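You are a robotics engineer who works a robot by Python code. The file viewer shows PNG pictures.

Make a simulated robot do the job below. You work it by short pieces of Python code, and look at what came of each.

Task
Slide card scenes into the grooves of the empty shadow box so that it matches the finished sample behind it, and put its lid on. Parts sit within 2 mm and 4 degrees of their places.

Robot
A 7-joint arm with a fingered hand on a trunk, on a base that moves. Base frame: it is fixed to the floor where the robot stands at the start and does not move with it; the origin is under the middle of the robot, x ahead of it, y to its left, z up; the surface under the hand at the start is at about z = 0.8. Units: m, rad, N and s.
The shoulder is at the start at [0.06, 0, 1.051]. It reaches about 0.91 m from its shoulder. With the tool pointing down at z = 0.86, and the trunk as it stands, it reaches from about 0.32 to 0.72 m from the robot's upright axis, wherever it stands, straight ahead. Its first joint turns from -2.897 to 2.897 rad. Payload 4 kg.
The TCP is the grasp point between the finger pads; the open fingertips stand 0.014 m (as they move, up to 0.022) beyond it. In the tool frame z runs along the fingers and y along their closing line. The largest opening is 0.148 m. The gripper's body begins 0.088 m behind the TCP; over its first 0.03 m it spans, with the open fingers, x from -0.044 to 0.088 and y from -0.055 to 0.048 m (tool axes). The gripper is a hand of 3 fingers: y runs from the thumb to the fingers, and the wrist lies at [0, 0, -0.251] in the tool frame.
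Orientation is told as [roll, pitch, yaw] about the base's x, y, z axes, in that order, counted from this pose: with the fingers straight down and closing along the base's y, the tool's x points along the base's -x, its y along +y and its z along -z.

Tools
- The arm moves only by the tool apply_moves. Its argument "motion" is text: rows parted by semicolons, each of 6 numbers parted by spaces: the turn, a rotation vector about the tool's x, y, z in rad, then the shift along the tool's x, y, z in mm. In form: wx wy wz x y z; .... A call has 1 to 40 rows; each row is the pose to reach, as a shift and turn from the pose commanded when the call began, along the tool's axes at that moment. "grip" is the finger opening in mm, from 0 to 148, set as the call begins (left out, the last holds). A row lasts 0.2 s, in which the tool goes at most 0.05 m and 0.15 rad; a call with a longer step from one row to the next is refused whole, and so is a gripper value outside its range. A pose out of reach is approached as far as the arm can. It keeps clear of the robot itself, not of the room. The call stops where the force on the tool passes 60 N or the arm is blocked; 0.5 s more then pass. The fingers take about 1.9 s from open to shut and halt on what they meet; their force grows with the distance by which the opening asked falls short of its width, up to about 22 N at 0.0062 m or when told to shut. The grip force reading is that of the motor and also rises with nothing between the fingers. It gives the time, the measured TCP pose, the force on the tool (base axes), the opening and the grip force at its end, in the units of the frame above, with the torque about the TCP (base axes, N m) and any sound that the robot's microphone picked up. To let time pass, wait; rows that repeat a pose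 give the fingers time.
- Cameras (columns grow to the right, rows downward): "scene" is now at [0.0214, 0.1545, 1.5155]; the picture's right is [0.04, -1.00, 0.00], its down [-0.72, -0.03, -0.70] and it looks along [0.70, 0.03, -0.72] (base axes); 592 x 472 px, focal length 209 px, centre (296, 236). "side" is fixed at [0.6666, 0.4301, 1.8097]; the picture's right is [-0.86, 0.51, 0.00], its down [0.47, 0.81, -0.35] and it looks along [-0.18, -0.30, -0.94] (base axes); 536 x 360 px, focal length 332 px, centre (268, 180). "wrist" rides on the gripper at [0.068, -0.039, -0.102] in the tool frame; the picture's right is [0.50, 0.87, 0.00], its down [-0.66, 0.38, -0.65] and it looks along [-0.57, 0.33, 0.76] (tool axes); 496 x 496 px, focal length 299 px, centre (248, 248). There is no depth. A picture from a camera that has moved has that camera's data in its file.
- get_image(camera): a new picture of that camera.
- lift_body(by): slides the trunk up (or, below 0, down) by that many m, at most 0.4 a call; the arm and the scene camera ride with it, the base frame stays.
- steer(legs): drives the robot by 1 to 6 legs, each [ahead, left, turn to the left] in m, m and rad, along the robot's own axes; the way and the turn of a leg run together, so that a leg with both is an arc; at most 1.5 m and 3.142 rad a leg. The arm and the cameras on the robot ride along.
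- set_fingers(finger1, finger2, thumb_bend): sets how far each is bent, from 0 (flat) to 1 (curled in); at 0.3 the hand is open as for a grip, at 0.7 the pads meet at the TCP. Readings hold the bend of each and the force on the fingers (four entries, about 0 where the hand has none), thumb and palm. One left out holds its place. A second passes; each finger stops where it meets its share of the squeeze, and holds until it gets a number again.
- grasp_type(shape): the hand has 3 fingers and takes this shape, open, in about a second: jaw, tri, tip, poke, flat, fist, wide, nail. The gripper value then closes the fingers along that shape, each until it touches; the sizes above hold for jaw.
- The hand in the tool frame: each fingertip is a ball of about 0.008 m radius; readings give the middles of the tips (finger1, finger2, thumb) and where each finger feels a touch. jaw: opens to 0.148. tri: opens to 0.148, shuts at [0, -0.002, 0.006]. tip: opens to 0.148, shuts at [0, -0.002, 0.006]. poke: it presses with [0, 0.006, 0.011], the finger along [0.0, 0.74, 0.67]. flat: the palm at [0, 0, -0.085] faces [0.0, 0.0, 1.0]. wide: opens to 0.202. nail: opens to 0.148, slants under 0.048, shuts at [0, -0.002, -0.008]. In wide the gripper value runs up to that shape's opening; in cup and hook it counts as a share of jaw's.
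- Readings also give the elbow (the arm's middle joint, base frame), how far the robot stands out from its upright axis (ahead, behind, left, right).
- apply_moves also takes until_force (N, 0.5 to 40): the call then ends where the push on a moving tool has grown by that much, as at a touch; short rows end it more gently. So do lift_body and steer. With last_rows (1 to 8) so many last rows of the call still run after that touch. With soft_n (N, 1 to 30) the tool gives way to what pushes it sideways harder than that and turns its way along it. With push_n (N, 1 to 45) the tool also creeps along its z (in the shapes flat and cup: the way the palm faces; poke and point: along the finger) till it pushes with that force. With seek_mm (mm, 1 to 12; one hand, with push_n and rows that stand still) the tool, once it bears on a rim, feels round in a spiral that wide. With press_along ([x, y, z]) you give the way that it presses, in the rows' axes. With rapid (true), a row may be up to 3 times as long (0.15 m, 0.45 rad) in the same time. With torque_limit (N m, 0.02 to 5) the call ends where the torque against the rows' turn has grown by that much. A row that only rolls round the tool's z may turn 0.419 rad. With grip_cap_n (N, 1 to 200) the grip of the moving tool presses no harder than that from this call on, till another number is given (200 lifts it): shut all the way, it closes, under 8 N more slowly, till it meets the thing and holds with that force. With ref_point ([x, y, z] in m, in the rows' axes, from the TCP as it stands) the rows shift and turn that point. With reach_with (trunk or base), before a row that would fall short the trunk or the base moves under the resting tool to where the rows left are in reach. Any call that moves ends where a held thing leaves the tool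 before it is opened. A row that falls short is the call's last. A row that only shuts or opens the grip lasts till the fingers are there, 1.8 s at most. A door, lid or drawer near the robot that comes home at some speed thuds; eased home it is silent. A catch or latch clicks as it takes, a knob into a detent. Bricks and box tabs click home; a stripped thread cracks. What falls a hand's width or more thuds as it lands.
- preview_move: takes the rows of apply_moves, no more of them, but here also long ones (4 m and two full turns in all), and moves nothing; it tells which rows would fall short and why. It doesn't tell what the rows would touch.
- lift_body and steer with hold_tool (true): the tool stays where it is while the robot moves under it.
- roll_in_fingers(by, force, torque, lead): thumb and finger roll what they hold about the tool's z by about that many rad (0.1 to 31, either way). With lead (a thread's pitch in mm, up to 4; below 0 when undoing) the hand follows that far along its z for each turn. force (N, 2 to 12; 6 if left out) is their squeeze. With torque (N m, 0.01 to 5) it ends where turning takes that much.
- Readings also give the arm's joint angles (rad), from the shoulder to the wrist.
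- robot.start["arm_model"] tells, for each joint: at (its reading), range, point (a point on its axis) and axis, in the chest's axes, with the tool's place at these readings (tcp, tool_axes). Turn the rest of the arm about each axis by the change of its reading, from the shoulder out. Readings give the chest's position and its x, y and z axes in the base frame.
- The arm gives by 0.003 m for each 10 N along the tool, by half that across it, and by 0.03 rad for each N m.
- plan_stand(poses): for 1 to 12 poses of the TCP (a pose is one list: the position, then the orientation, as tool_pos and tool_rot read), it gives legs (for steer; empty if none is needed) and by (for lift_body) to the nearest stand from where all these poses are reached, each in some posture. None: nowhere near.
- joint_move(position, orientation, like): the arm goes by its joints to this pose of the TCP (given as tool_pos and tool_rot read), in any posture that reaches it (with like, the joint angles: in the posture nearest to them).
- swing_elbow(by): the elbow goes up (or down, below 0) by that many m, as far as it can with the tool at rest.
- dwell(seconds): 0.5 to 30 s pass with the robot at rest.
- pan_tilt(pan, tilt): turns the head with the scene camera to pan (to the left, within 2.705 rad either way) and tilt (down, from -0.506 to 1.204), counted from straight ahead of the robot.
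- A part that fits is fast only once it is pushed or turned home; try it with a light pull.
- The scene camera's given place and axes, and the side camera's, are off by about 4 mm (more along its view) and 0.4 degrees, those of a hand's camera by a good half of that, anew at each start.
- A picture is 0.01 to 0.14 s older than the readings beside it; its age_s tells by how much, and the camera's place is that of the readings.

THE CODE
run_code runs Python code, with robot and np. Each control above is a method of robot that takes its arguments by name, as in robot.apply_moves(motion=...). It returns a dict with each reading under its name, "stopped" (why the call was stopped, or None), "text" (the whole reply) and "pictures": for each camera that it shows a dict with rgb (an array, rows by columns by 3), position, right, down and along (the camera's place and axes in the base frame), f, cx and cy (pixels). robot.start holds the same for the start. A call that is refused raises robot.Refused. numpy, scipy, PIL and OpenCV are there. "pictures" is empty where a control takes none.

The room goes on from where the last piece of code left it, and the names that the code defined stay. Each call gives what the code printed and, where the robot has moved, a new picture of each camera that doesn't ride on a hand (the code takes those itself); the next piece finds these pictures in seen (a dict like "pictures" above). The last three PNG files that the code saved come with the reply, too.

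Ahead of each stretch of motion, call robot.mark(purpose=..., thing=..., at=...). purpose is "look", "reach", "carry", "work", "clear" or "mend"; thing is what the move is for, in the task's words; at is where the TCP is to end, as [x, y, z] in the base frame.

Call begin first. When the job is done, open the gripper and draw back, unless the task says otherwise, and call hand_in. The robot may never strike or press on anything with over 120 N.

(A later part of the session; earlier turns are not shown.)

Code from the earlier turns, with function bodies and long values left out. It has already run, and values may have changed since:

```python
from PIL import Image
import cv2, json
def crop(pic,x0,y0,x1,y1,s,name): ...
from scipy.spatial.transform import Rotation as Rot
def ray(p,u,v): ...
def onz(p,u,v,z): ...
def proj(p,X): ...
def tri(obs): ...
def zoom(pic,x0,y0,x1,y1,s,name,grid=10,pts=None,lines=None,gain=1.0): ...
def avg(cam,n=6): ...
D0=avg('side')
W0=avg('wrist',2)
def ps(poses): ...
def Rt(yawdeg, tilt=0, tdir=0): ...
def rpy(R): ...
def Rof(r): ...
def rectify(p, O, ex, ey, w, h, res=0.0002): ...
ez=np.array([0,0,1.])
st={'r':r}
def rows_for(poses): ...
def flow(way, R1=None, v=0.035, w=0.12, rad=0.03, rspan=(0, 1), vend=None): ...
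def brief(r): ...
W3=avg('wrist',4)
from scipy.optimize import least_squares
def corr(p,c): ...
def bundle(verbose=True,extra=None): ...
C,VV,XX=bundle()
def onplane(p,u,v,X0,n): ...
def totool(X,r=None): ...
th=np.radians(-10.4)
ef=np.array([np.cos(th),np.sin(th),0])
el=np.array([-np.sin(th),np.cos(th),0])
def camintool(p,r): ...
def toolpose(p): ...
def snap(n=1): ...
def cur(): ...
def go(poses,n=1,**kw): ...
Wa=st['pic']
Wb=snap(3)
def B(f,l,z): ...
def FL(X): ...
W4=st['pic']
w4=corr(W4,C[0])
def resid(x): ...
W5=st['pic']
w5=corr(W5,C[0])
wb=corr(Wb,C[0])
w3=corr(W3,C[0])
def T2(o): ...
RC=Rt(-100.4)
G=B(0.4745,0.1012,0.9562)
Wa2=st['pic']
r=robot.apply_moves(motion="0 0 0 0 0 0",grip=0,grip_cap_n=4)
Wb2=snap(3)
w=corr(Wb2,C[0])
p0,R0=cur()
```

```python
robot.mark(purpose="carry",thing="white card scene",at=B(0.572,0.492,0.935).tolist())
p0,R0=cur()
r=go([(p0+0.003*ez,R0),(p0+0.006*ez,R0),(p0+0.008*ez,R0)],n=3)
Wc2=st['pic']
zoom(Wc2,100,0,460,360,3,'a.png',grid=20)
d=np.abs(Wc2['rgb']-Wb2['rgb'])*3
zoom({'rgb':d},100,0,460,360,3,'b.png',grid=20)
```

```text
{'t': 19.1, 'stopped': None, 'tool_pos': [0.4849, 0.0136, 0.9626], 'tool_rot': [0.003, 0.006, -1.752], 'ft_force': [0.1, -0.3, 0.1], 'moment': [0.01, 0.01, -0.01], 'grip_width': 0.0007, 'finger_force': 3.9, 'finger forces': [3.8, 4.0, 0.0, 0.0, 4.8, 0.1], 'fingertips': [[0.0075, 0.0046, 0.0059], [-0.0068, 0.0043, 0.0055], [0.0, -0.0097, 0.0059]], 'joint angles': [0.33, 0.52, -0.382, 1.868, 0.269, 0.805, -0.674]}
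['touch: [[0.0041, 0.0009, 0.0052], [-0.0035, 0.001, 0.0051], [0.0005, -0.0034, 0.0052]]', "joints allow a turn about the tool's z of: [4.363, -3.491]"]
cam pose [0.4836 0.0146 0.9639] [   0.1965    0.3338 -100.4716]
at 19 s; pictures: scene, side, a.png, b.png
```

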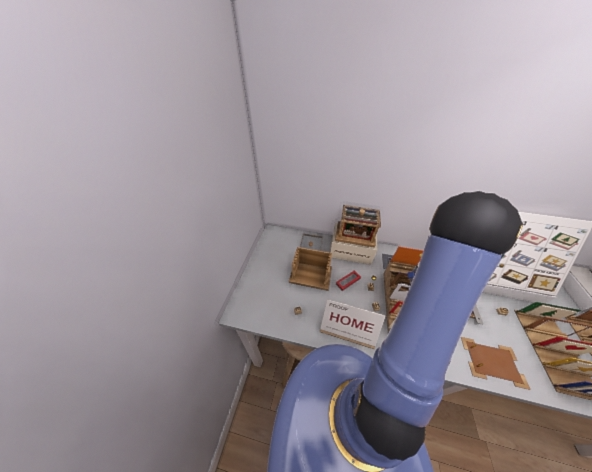

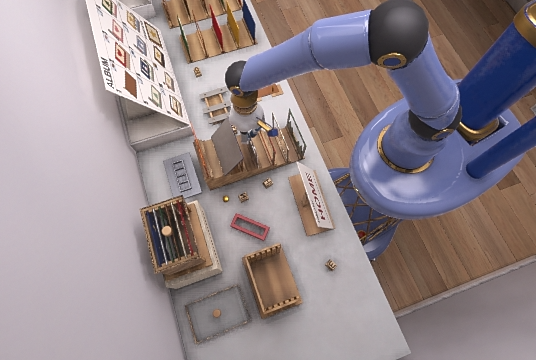

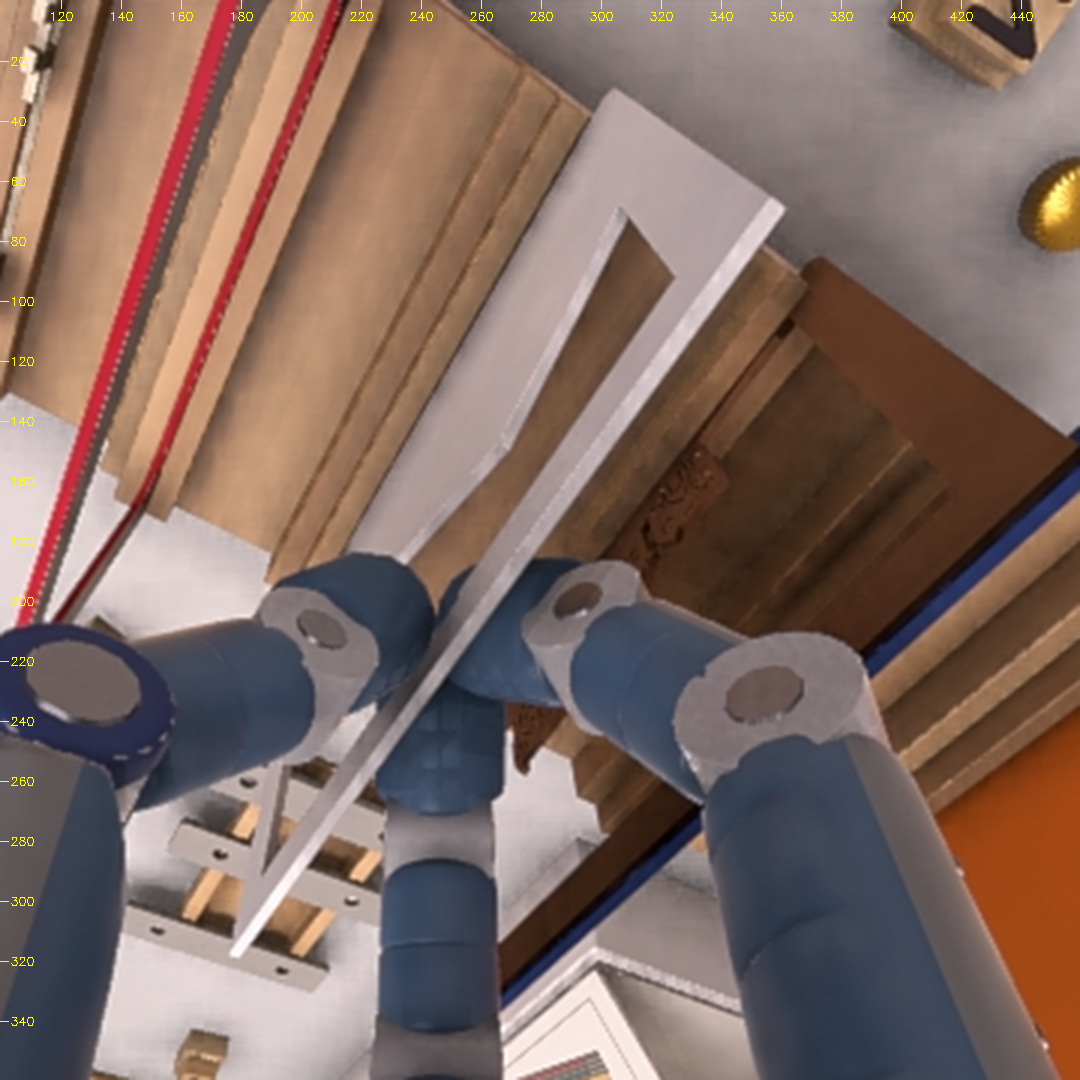

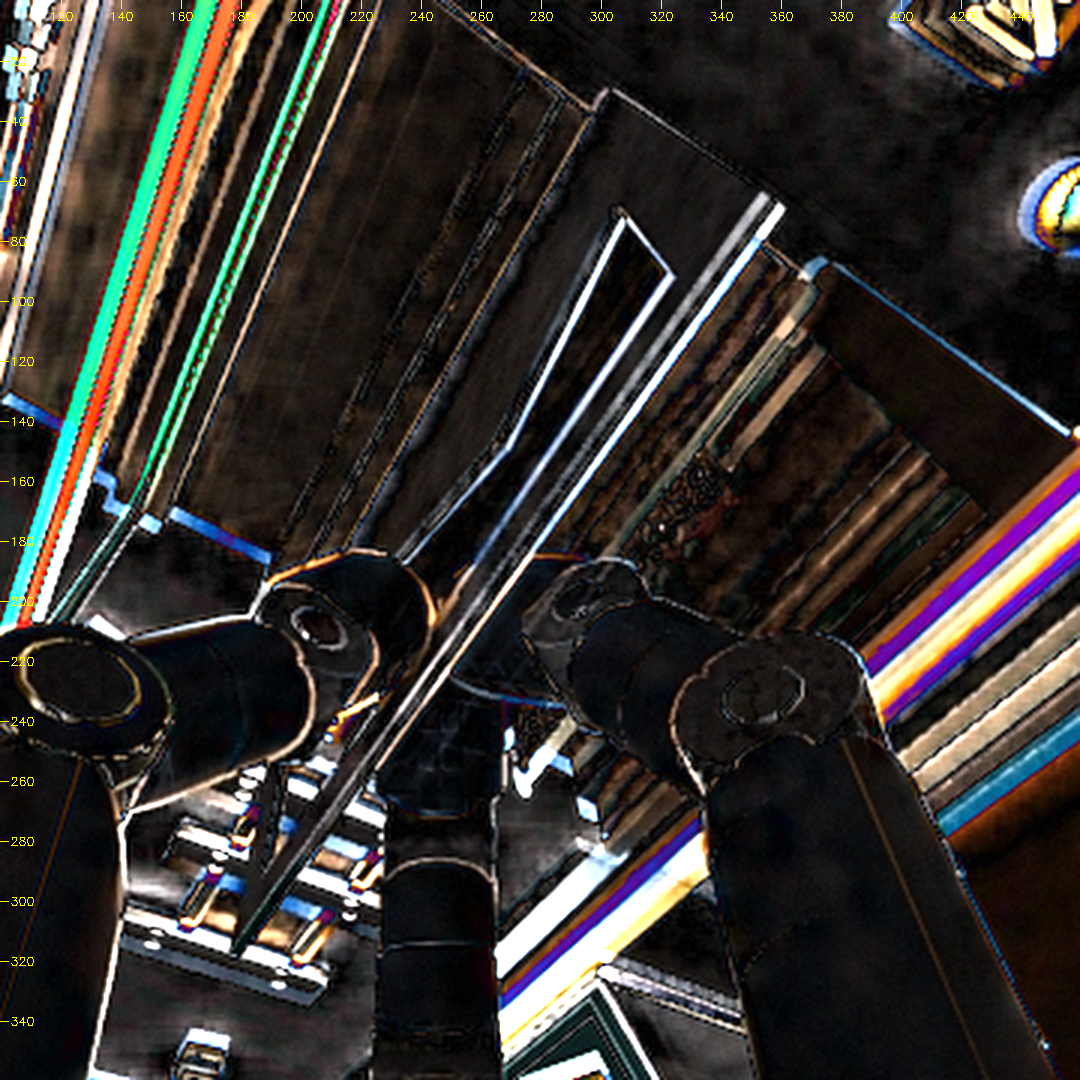

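```python
p0,R0=cur()
r=go([(p0+k*0.002*ez,R0) for k in range(1,5)],n=3)
Wd2=st['pic']
zoom(Wd2,100,0,460,360,3,'a.png',grid=20)
d=np.abs(Wd2['rgb']-Wc2['rgb'])*3
zoom({'rgb':d},100,0,460,360,3,'b.png',grid=20)
```

```text
{'t': 20.2, 'stopped': None, 'tool_pos': [0.4854, 0.0143, 0.971], 'tool_rot': [0.001, 0.006, -1.752], 'ft_force': [0.5, 0.3, -0.1], 'moment': [0.02, -0.01, -0.01], 'grip_width': 0.0007, 'finger_force': 3.9, 'finger forces': [3.8, 3.9, 0.0, 0.0, 4.7, 0.1], 'fingertips': [[0.0075, 0.0046, 0.0059], [-0.0068, 0.0043, 0.0055], [0.0, -0.0097, 0.0059]], 'joint angles': [0.326, 0.506, -0.387, 1.861, 0.26, 0.826, -0.667]}
['touch: [[0.0038, 0.0012, 0.0052], [-0.0044, 0.0009, 0.0047], [0.0003, -0.0035, 0.0049]]', "joints allow a turn about the tool's z of: [4.363, -3.491]"]
cam pose [0.4858 0.0147 0.9722] [  -0.0069    0.3218 -100.3259]
at 20 s; pictures: scene, side, a.png, b.png
```

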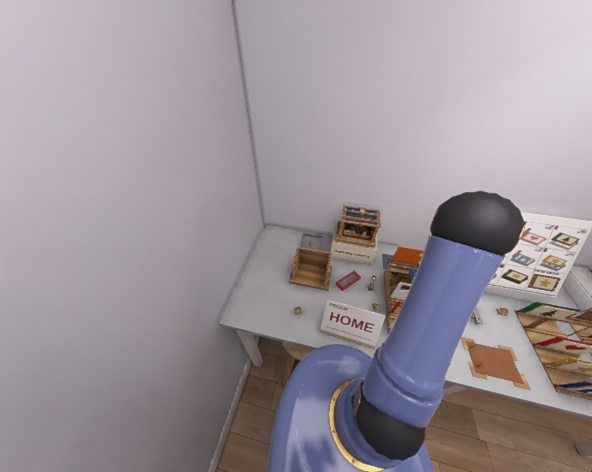

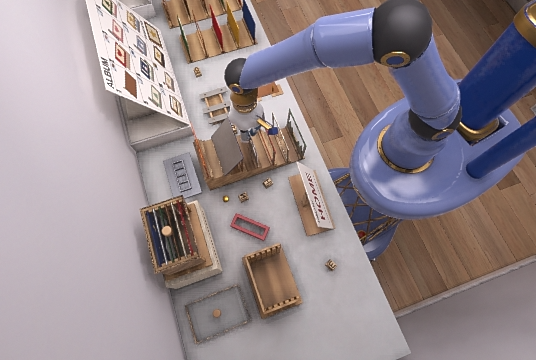

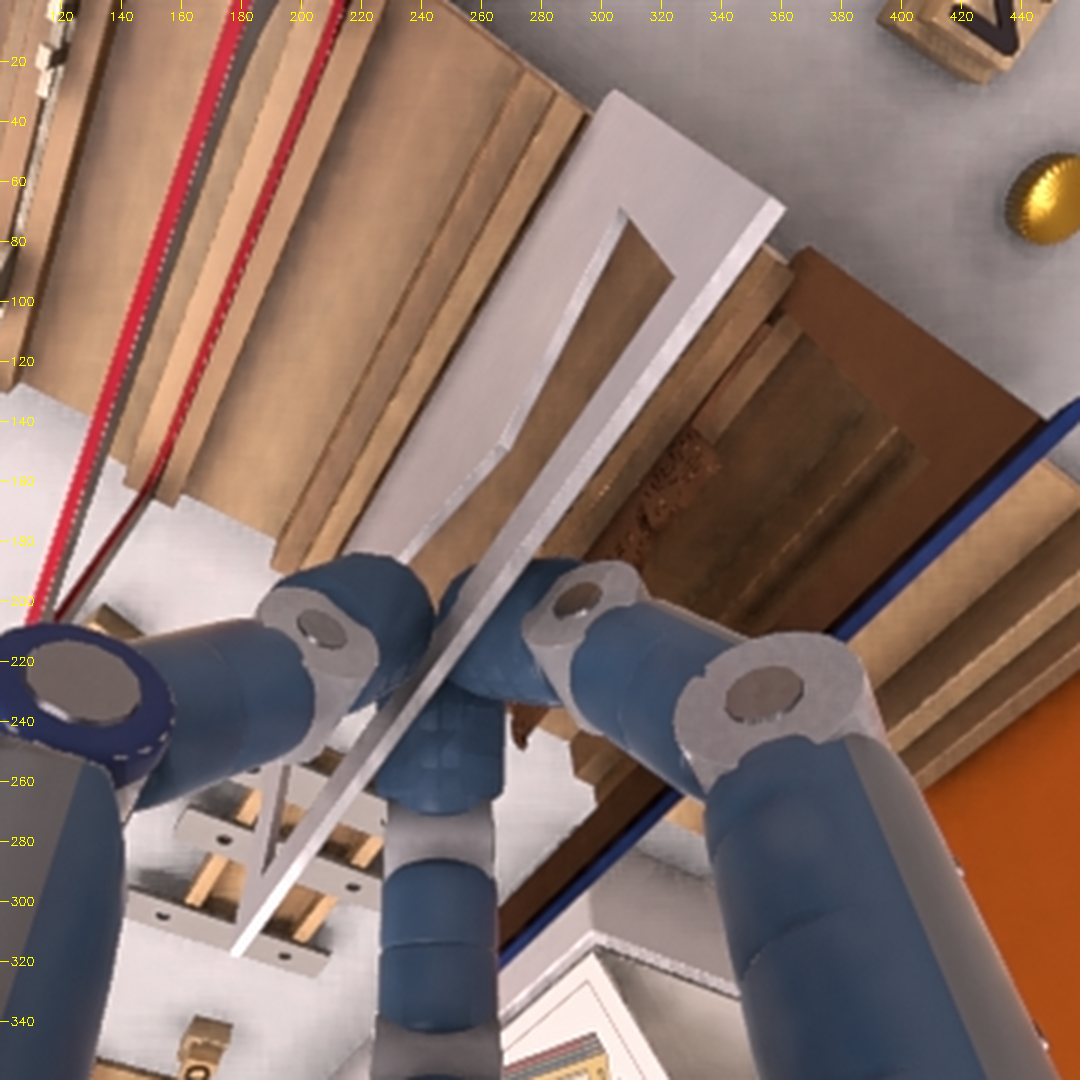

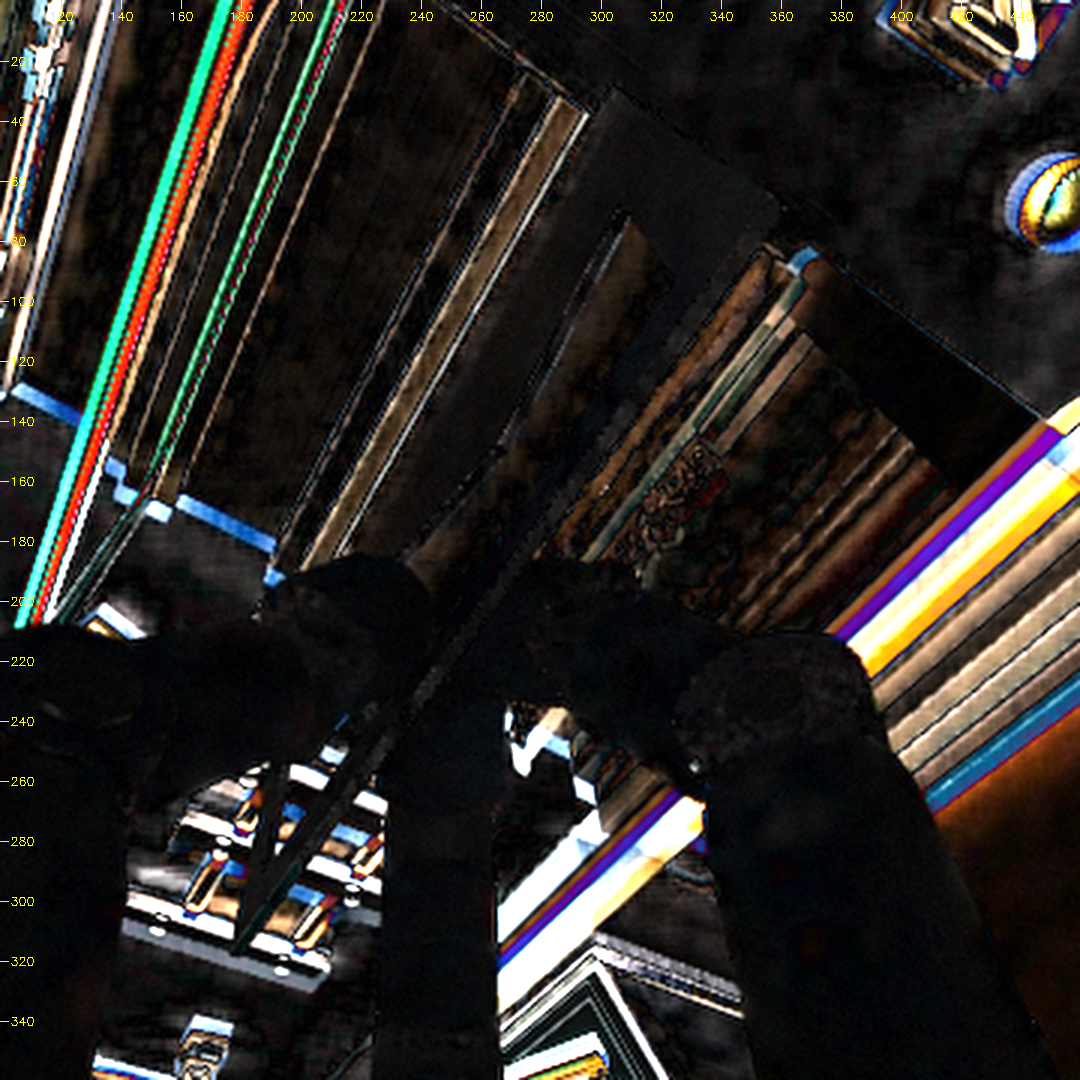

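```python
# keep the commanded pose by exact bookkeeping; both pose readings carry about 1 mm of noise
est=np.mean([np.array([0.4864,0.0145,0.956+0.016]),[0.4859,0.0128,0.9552+0.016],[0.4849,0.0136,0.9626+0.008],[0.4836,0.0146,0.9639+0.008],[0.4854,0.0143,0.971],[0.4858,0.0147,0.9722]],0)
st['cmd']=(est,Rof([0.0015,0.0057,-1.752]));print(FL(est))
def cur(): return st['cmd']
def go(poses,n=1,**kw):
    r=robot.apply_moves(motion=rows_for(poses),**kw);st['r']=r;brief(r)
    st['pic']=snap(n);m=(st['pose'][0]+np.array(r['tool_pos']))/2
    if r['stopped']: st['cmd']=(m,st['pose'][1])
    else: st['cmd']=(np.array(poses[-1][0],float),poses[-1][1])
    print('cmd',FL(st['cmd'][0]),'meas',FL(m),np.degrees(rpy(st['pose'][1])));return r
p0,R0=cur()
RB=Rt(-100.1)
pl=flow([p0+0.055*ez,B(0.478,0.26,1.055),B(0.572,0.492,1.05)],RB,v=0.022,rad=0.06)
print(len(pl),robot.preview_move(motion=rows_for(pl))['text'])
r=go(pl,n=4)
W6=st['pic']
zoom(W6,0,0,496,496,2,'a.png',grid=20)
```

```text
[0.4748 0.1015 0.9715]
23 every row is in reach
fingertips at the last pose, as now bent (base frame): [[0.658, 0.387, 1.043], [0.656, 0.374, 1.043], [0.643, 0.383, 1.043]]
{'t': 25.5, 'stopped': None, 'tool_pos': [0.6528, 0.381, 1.0506], 'tool_rot': [0.002, -0.005, -1.751], 'ft_force': [0.7, 0.3, 0.7], 'moment': [0.0, 0.0, 0.01], 'grip_width': 0.0007, 'finger_force': 4.1, 'finger forces': [4.0, 4.2, 0.0, 0.1, 4.5, 0.0], 'fingertips': [[0.0075, 0.0046, 0.0059], [-0.0068, 0.0043, 0.0055], [0.0, -0.0097, 0.0059]], 'joint angles': [-0.363, 0.627, -0.258, 1.354, 0.159, 1.18, 0.271]}
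['touch: [[0.0037, 0.0027, 0.0053], [-0.0038, 0.0015, 0.0044], [0.0002, -0.003, 0.0053]]', "joints allow a turn about the tool's z of: [3.142, -3.84]"]
cmd [0.572 0.492 1.05 ] meas [0.5732 0.4918 1.0508] [   0.1127   -0.1252 -100.2458]
at 25 s; pictures: scene, side, a.png
```

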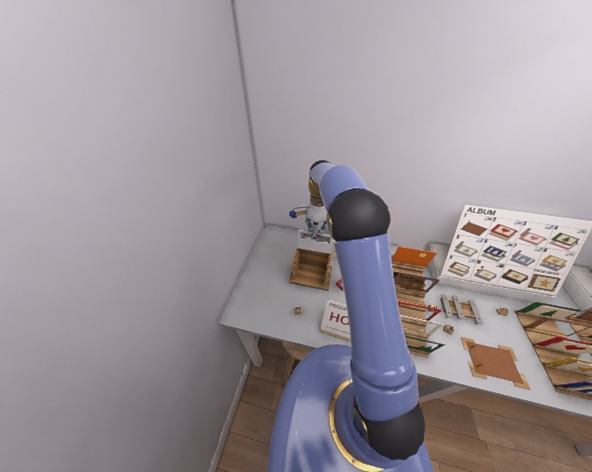

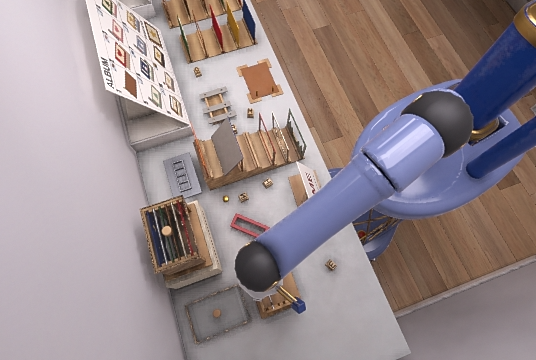

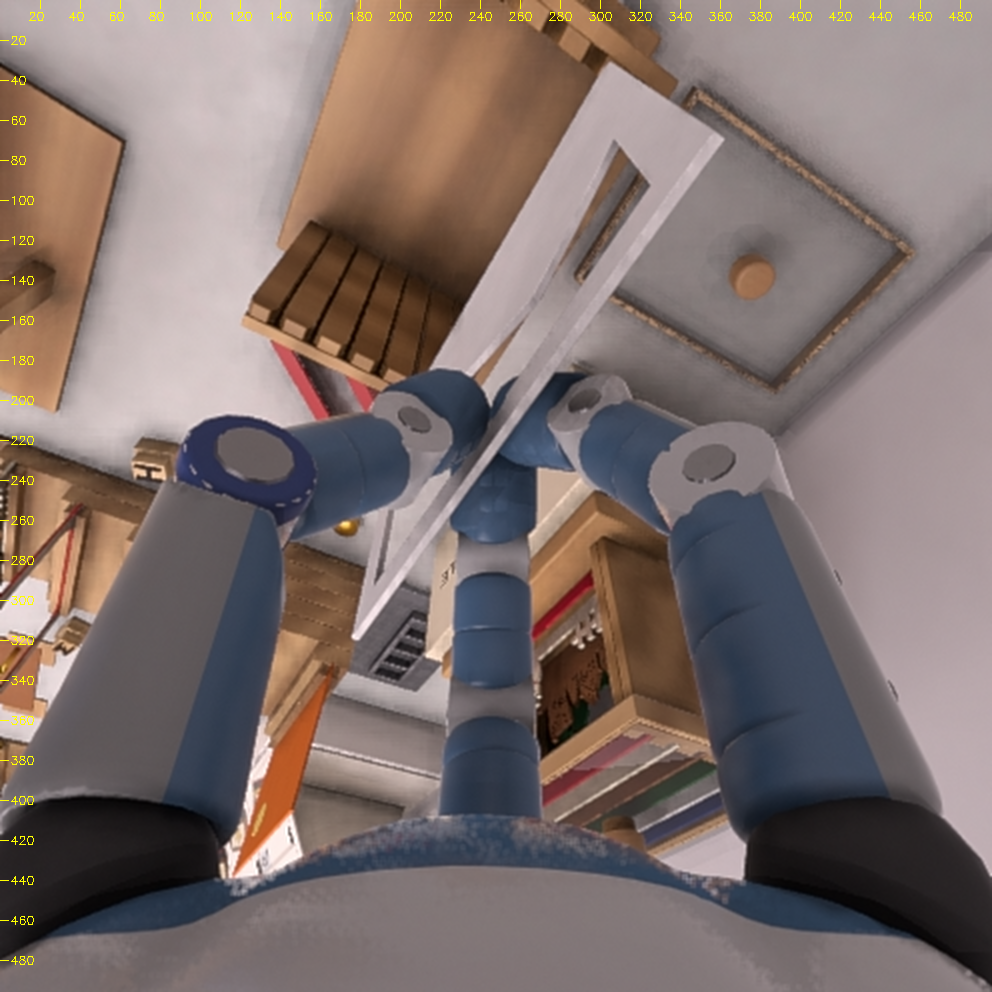

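```python
w6=corr(W6,C[0])
def rect_top(p,z,f0,f1,l0,l1,res=0.0001,gain=1.3):
    # x of picture = f (to the back), y of picture = l decreasing
    im=rectify(p,B(f0,l1,z),ef,-el,f1-f0,l1-l0,res);im=np.ascontiguousarray(np.clip(im*gain,0,255).astype(np.uint8))
    for f in np.arange(np.ceil(f0*200)/200,f1,0.005):
        a=int(round((f-f0)/res));cv2.line(im,(a,0),(a,8),(255,255,0),1)
        if round(f*1000)%10==0:cv2.putText(im,'%d'%round(f*1000),(a-12,20),0,0.4,(255,255,0),1)
    for l in np.arange(np.ceil(l0*200)/200,l1,0.005):
        a=int(round((l1-l)/res));cv2.line(im,(0,a),(8,a),(255,255,0),1);cv2.putText(im,'%d'%round(l*1000),(10,a+4),0,0.4,(255,255,0),1)
    return im
Image.fromarray(np.vstack([rect_top(w6,0.922,0.49,0.605,0.545,0.578),rect_top(w6,0.922,0.49,0.605,0.408,0.441)])).save('a.png')
zoom(W6,110,100,250,210,8,'b.png',gain=1.4)
zoom(W6,240,0,380,110,8,'c.png',gain=1.3)
```

```text
at 25 s; pictures: a.png, b.png, c.png
```

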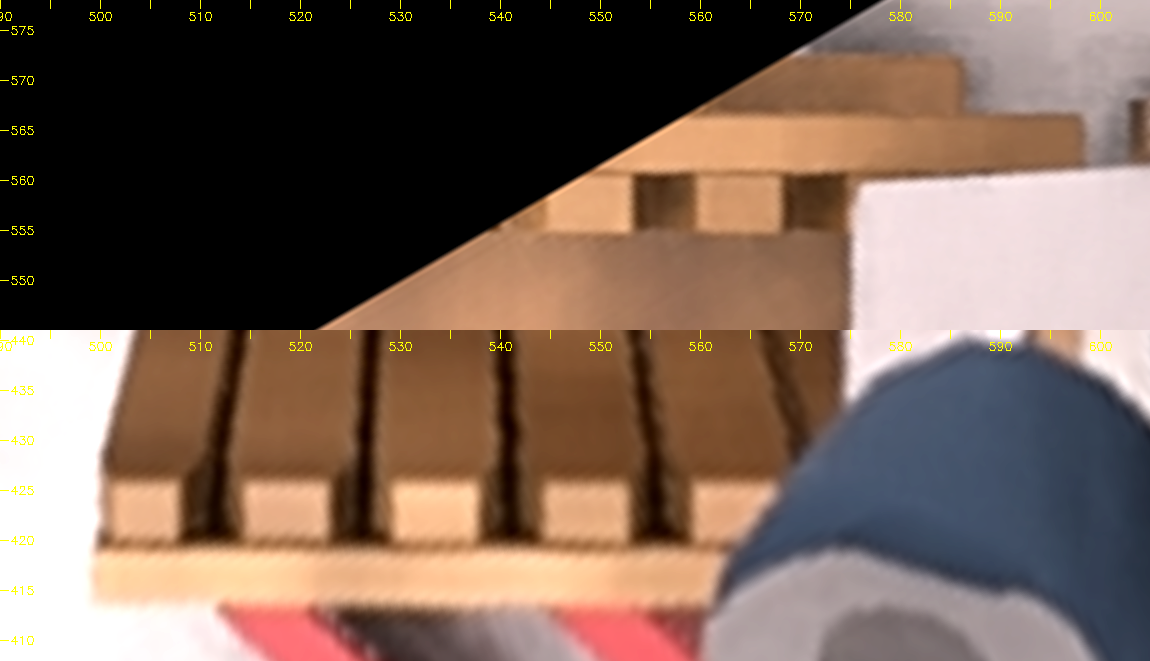

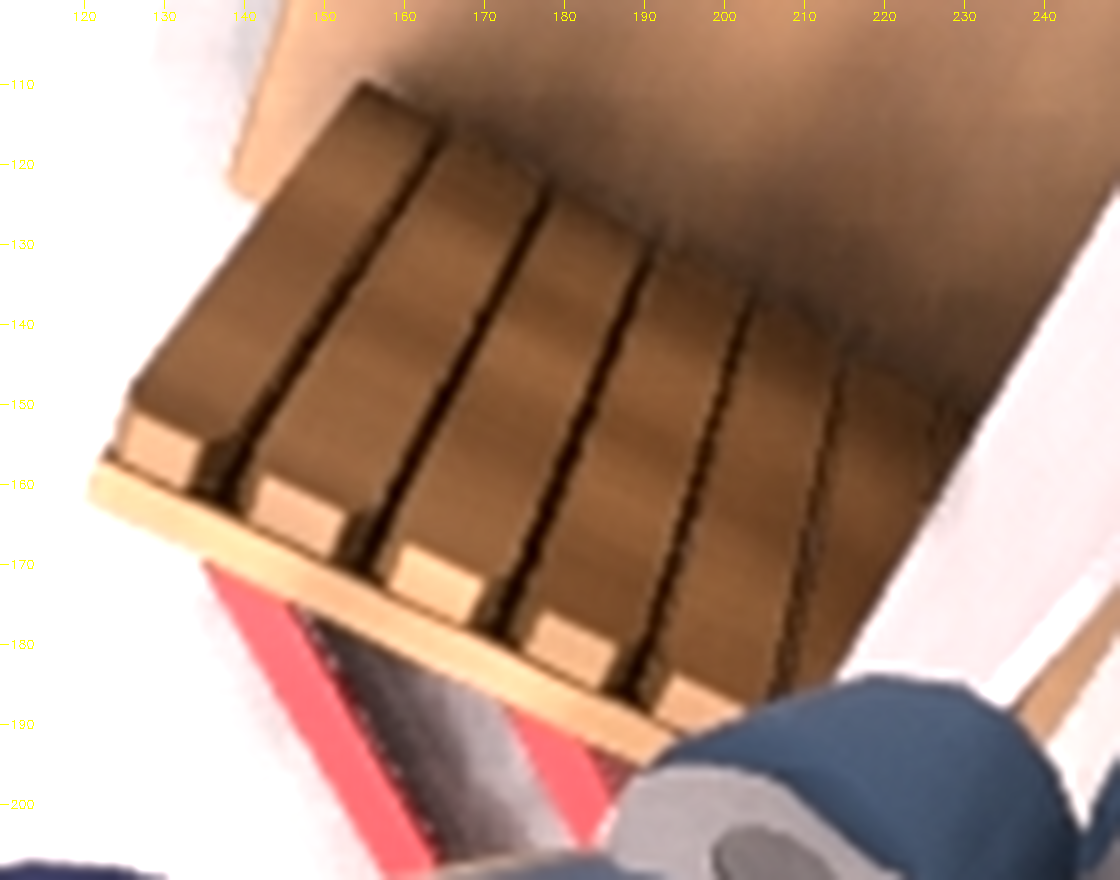

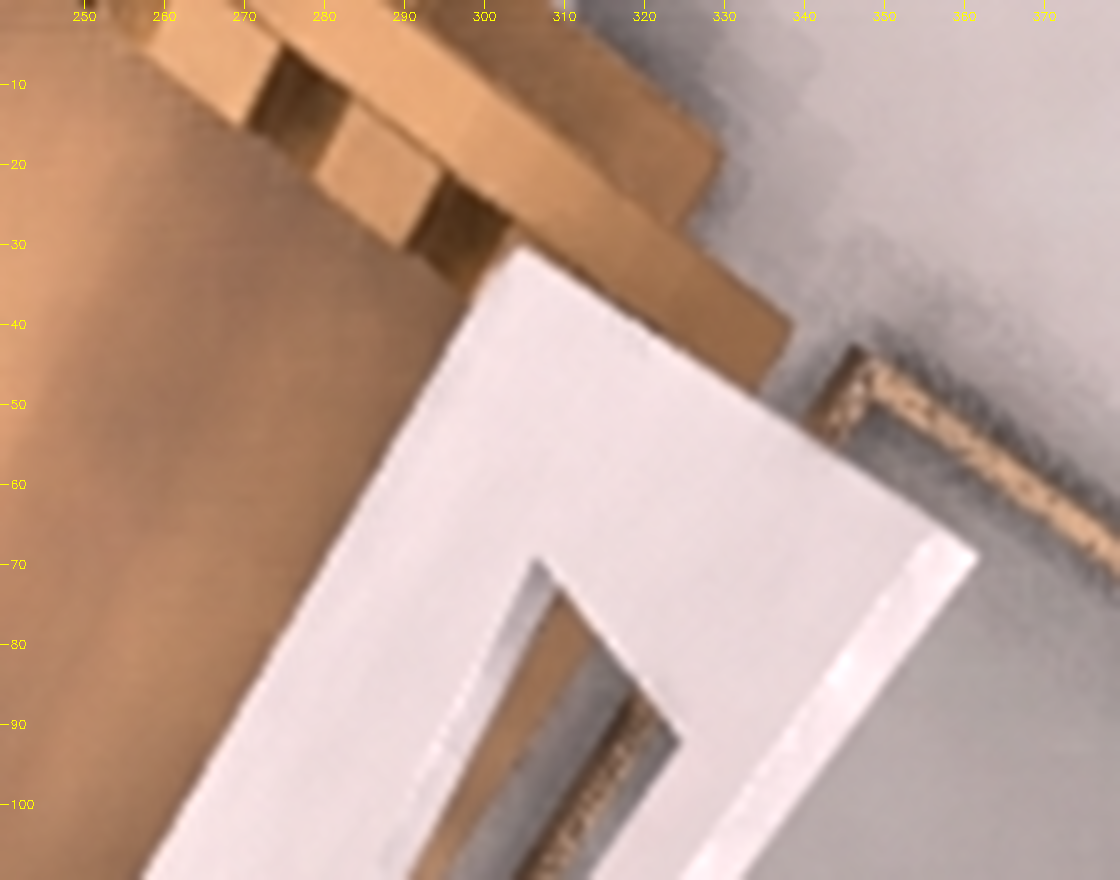

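```python
from scipy.ndimage import map_coordinates
def edge_pts(p,A,Bb,n=12,t0=0.1,t1=0.9,half=2.5):
    # subpixel colour edge near the projected segment A-Bb
    a,b=proj(p,A),proj(p,Bb);t=(b-a)/np.linalg.norm(b-a);nn=np.array([-t[1],t[0]]);out=[]
    s=np.arange(-half-1,half+1.01,0.1)
    for k in np.linspace(t0,t1,n):
        c=proj(p,np.asarray(A)*(1-k)+np.asarray(Bb)*k);prof=0
        for o in (-1.5,-0.75,0,0.75,1.5):
            q=c+o*t+s[:,None]*nn
            prof=prof+np.stack([map_coordinates(p['rgb'][...,j],[q[:,1],q[:,0]],order=1,mode='nearest') for j in range(3)],1)
        g=np.linalg.norm(prof[10:]-prof[:-10],axis=1)/5;sg=(s[10:]+s[:-10])/2;i=np.argmax(g)
        m=(np.abs(sg-sg[i])<1.0);wg=np.clip(g[m]-0.5*g[i],0,None)
        out.append([*(c+nn*(sg[m]@wg)/wg.sum()),g[i]])
    return np.array(out)
H=0.1045
def cardviews(p,dz=0.0006,f0=None,name='a.png',gain=1.2,tcp=None):
    q=corr(p,C[0]);t=FL(toolpose(p)[0]) if tcp is None else tcp;zt=t[2]+dz;f0=f0 or round(t[0]-0.017,3);l=t[1]
    ims=[[rect_top(q,z,f0,f0+0.03,a,a+0.025,res=0.00006,gain=gain)[:416,:500] for z in (zt,zt-H)] for a in (l+0.052,l-0.077)]
    ims[1][1]=rect_top(q,zt-H,f0,f0+0.03,l-0.06,l-0.035,res=0.00006,gain=gain)[:416,:500]
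    Image.fromarray(np.vstack([np.hstack(a) for a in ims])).save(name);print('tcp',t,'top z',zt)
cardviews(W6)
```

```text
tcp [0.573 0.491 1.051] top z 1.0516264083752935
at 25 s; pictures: a.png
```

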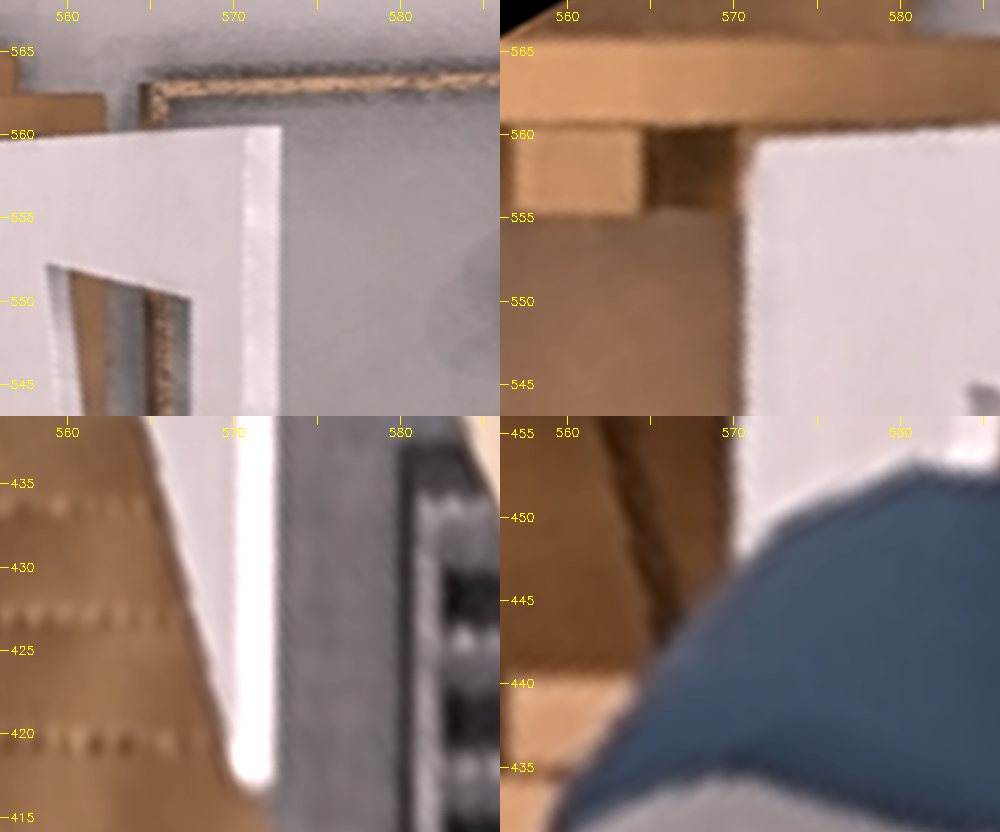

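```python
def cardR(x): return Rot.from_euler('z',th+x[3]).as_matrix()@Rot.from_euler('y',x[4]).as_matrix()@Rot.from_euler('x',x[5]).as_matrix()
def cardP(x,a,b,c): return B(*x[:3])+cardR(x)@np.array([a,b,c])
def dline(p,A,Bb,pts):
    a,b=proj(p,A),proj(p,Bb);t=(b-a)/np.linalg.norm(b-a);return t[0]*(pts[:,1]-a[1])-t[1]*(pts[:,0]-a[0])
EDG={'topbackL':((.001,.07,0),(.001,-.07,0),0.02,0.33),'topbackR':((.001,.07,0),(.001,-.07,0),0.72,0.96),
     'left':((-.001,.07,0),(-.001,.07,-H),0.05,0.85),'right':((-.001,-.07,0),(-.001,-.07,-H),0.08,0.45),
     'bottom':((-.001,.07,-H),(-.001,-.07,-H),0.06,0.7)}
def fitcard(p,x0,edges=None,name=None,zprior=None,half=(4,2.5,1.5)):
    q=corr(p,C[0]);x=np.array(x0,float);edges=edges or EDG
    for hf in half:
        E={k:edge_pts(q,cardP(x,*a),cardP(x,*b),t0=t0,t1=t1,half=hf) for k,(a,b,t0,t1) in edges.items()}
        def f(y):
            res=[dline(q,cardP(y,*edges[k][0]),cardP(y,*edges[k][1]),E[k])/0.3 for k in E]
            res.append((y-x0)/np.array([.005,.005,zprior or .002,.05,.05,.02]))
            return np.concatenate(res)
        s=least_squares(f,x,loss='soft_l1',x_scale=[.001]*3+[.01]*3);x=s.x
    cov=np.linalg.inv(s.jac.T@s.jac)
    print('card top',x[:3],'yaw,tilt,roll',np.degrees(x[3:]),'sd',np.sqrt(np.diag(cov))*[1e3,1e3,1e3,57,57,57],{k:round(float(np.std(dline(q,cardP(x,*edges[k][0]),cardP(x,*edges[k][1]),E[k]))),2) for k in E})
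    print(' foot L',FL(cardP(x,0,.07,-H)),'foot R',FL(cardP(x,0,-.07,-H)))
    if name:
        c=[cardP(x,*a) for a in [(.001,.07,0),(.001,-.07,0),(-.001,-.07,0),(-.001,-.07,-H),(-.001,.07,-H),(-.001,.07,0)]]
        zoom(q,150,0,400,340,3,name,grid=20,lines=[(c[i],c[(i+1)%6]) for i in range(6)])
    return x
xc=fitcard(W6,[0.5714,0.490,1.053,0,0,0],name='a.png')
xc2=fitcard(W6,[0.5714,0.490,1.052,0,0,0],zprior=0.0002)
E2={k:v for k,v in EDG.items() if k!='bottom'}
print('in rack, before the pinch',FL(toolpose(Wa2)[0]));fitcard(Wa2,[0.476,0.1012,0.9562,0,0.04,0],edges=E2,name='b.png')
```

```text
card top [0.5745 0.4906 1.0436] yaw,tilt,roll [-0.4011  0.9543 -0.5458] sd [0.1162 0.0571 0.3357 0.0506 0.0544 0.0687] {'topbackL': 0.26, 'topbackR': 0.23, 'left': 0.06, 'right': 0.59, 'bottom': 0.09}
 foot L [0.5733 0.5597 0.9385] foot R [0.5723 0.4197 0.9398]
card top [0.5709 0.4905 1.0532] yaw,tilt,roll [-0.3797 -0.09   -0.507 ] sd [0.099  0.053  0.2996 0.0472 0.0497 0.0656] {'topbackL': 0.3, 'topbackR': 0.22, 'left': 0.07, 'right': 0.29, 'bottom': 0.1}
 foot L [0.5715 0.5596 0.9481] foot R [0.5706 0.4196 0.9493]
in rack, before the pinch [0.4756 0.1002 0.9552]
card top [0.4749 0.0995 0.9598] yaw,tilt,roll [-0.2083 -4.9391  0.3716] sd [0.3379 0.0532 0.8425 0.0394 0.5464 0.0616] {'topbackL': 0.07, 'topbackR': 0.15, 'left': 0.03, 'right': 1.16}
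 foot L [0.4841 0.1702 0.8562] foot R [0.4837 0.0302 0.8552]
at 25 s; pictures: a.png, b.png
```

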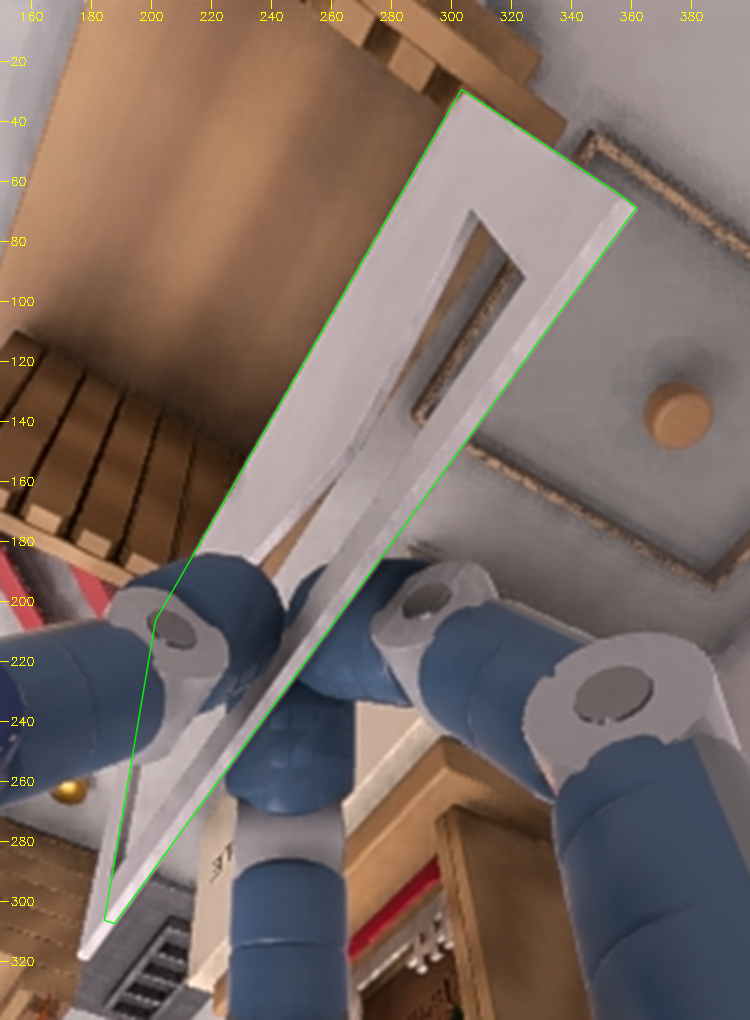

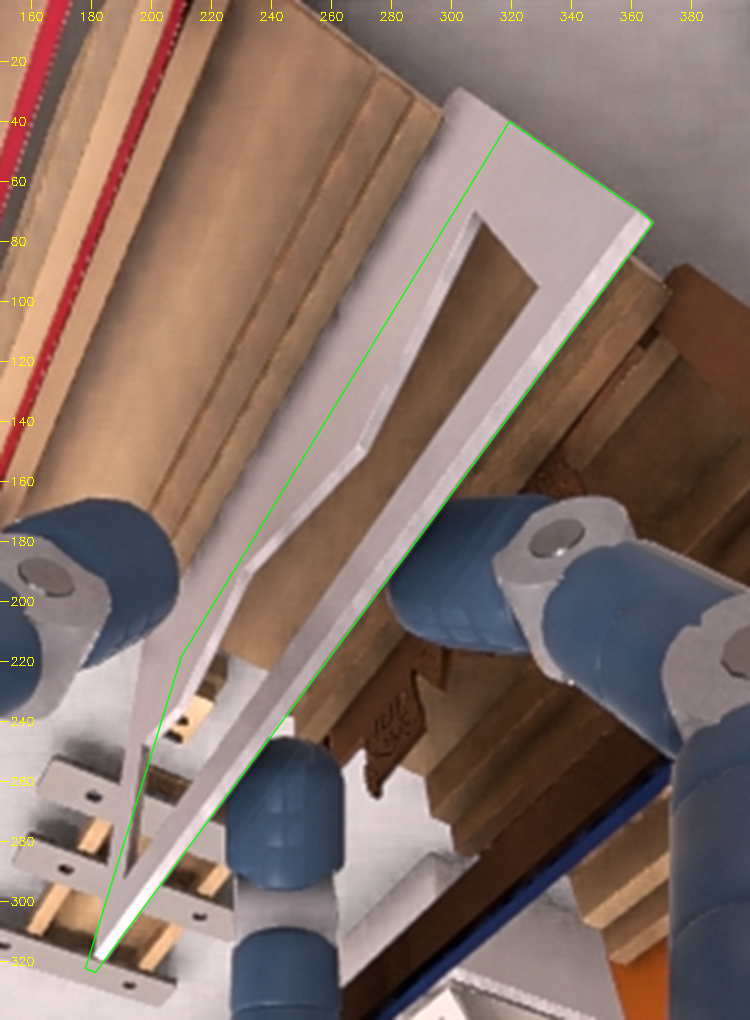

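```python
GRV={k:0.5112+0.015*(k-1) for k in range(1,7)}   # groove centres (f) in the frame of picture W6
def aligned(x,ftar,ltar,zfoot,yawt=-0.2,tiltt=0.0):
    # commanded pose that puts the card fitted as x plumb, its foot's middle at the target
    p0,R0=cur();xt=np.array([ftar,ltar,zfoot+H,np.radians(yawt),np.radians(tiltt),0])
    dR=cardR(xt)@cardR(x).T
    return B(*xt[:3])+dR@(p0-B(*x[:3])),dR@R0
pT,RT=aligned(xc2,GRV[5],0.49005,0.9255)
print(FL(pT),np.degrees(rpy(RT)))
r=go(flow([pT],RT,v=0.01),n=3)
W7=st['pic'];w7=corr(W7,C[0])
Image.fromarray(np.vstack([rect_top(w7,0.922,0.49,0.605,0.545,0.578),rect_top(w7,0.922,0.49,0.605,0.408,0.461)])).save('a.png')
t=FL(toolpose(W7)[0])
x7=fitcard(W7,[t[0]-0.002,t[1]-0.0005,t[2]+0.0022,0,0,0],zprior=0.0002,name='b.png',half=(2.5,1.5))
```

```text
[0.5723 0.4916 1.0268] [ -0.084    0.508  -99.9203]
{'t': 26.9, 'stopped': None, 'tool_pos': [0.653, 0.3807, 1.0255], 'tool_rot': [-0.002, 0.006, -1.743], 'ft_force': [-0.1, 0.2, 0.0], 'moment': [-0.01, 0.0, -0.01], 'grip_width': 0.0007, 'finger_force': 4.2, 'finger forces': [4.1, 4.2, 0.0, 0.0, 4.4, 0.0], 'fingertips': [[0.0075, 0.0046, 0.0059], [-0.0068, 0.0043, 0.0055], [0.0, -0.0097, 0.0059]], 'joint angles': [-0.353, 0.651, -0.248, 1.389, 0.171, 1.121, 0.251]}
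['touch: [[0.0039, 0.0019, 0.0048], [-0.0034, 0.0011, 0.0048], [0.0001, -0.0031, 0.0051]]', "joints allow a turn about the tool's z of: [3.142, -3.84]"]
cmd [0.5723 0.4916 1.0268] meas [0.5731 0.4922 1.0256] [ -0.0028   0.2235 -99.9051]
card top [0.5705 0.4915 1.028 ] yaw,tilt,roll [-0.0386 -0.0059 -0.1842] sd [0.0623 0.0519 0.1703 0.0387 0.0415 0.063 ] {'topbackL': 0.32, 'topbackR': 0.27, 'left': 0.06, 'right': 0.2, 'bottom': 0.09}
 foot L [0.5705 0.5611 0.9232] foot R [0.5704 0.4211 0.9237]
at 27 s; pictures: scene, side, a.png, b.png
```

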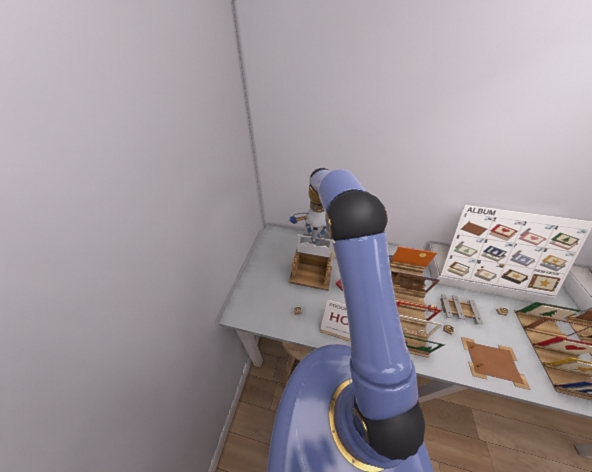

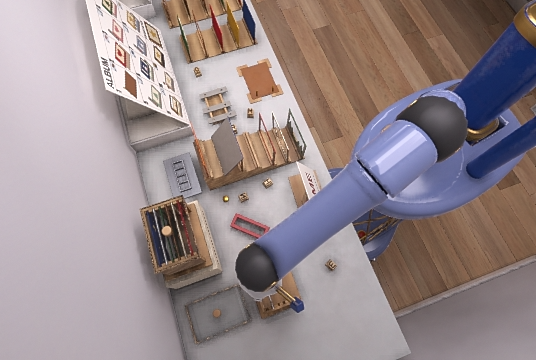

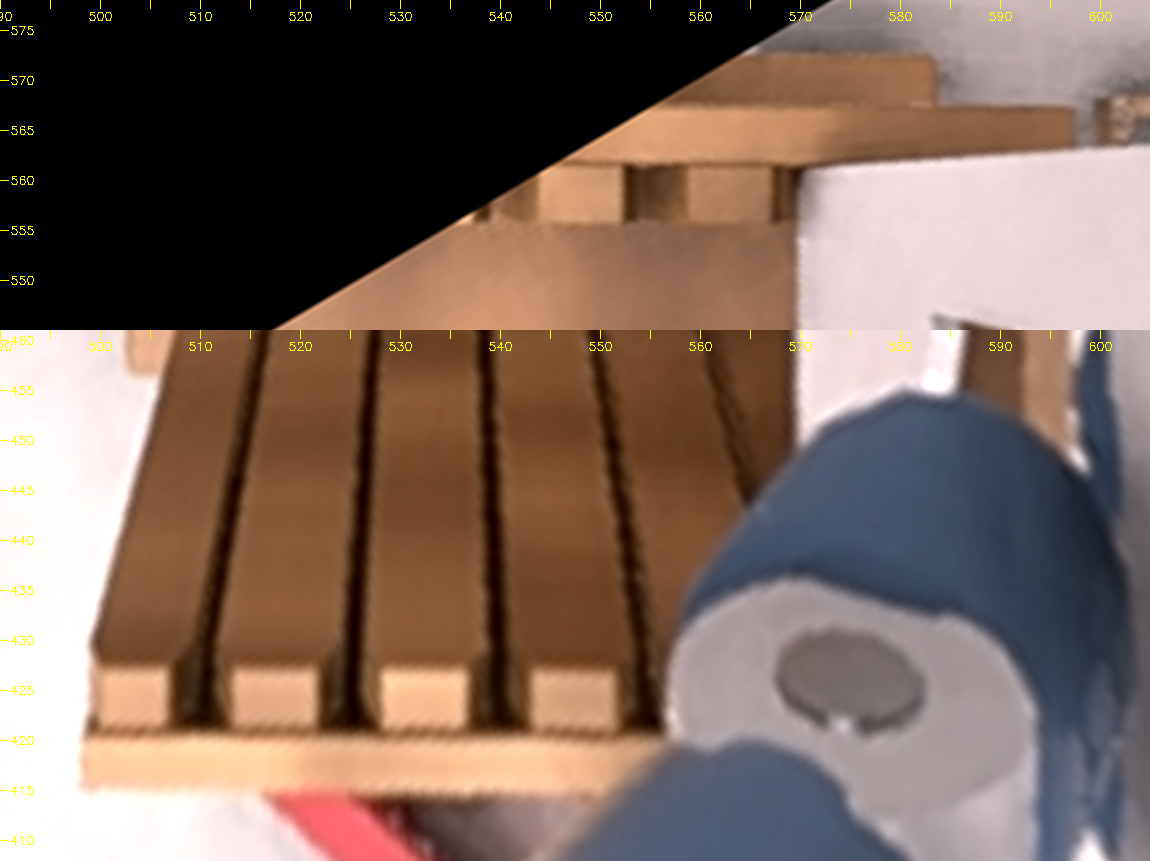

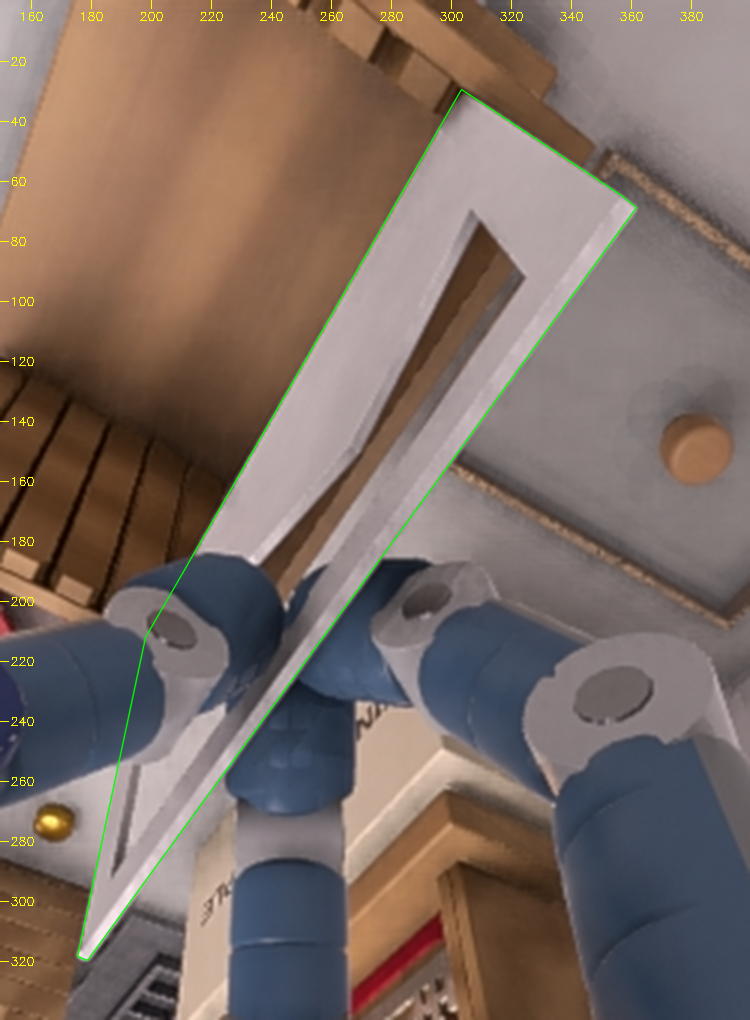

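```python
fl=FL(onplane(w6,155,109.3,B(0,0.4262,0),el));print('floor',fl)
p0,R0=cur()
trav=0.9235-fl[2]-0.003;print(trav)
trav=min(trav,0.105)
robot.mark(purpose="work",thing="white card scene",at=(p0-trav*ez).tolist())
r=go([(p0-0.0002*ef-trav*k/22*ez,R0) for k in range(1,23)],until_force=2.5,n=3)
W8=st['pic']
zoom(W8,0,0,496,496,2,'a.png',grid=20)
```

```text
floor [0.5    0.4262 0.8182]
0.1023259056473298
{'t': 31.7, 'stopped': None, 'tool_pos': [0.6518, 0.3807, 0.9228], 'tool_rot': [-0.002, 0.004, -1.743], 'ft_force': [0.3, -0.5, 0.7], 'moment': [-0.05, -0.01, 0.01], 'grip_width': 0.0008, 'finger_force': 3.6, 'finger forces': [4.7, 4.7, 0.1, 0.1, 4.1, 0.1], 'fingertips': [[0.0069, 0.0052, 0.0059], [-0.006, 0.0053, 0.0061], [0.0, -0.0097, 0.0059]], 'joint angles': [-0.335, 0.791, -0.213, 1.48, 0.201, 0.892, 0.229]}
['touch: [[0.0032, 0.0022, 0.0046], [-0.0026, 0.0017, 0.0055], [0.0004, -0.0029, 0.0038]]', "joints allow a turn about the tool's z of: [3.316, -4.014]"]
cmd [0.5721 0.4916 0.9245] meas [0.5724 0.492  0.9237] [ -0.1452   0.2431 -99.8142]
at 32 s; pictures: scene, side, a.png
```

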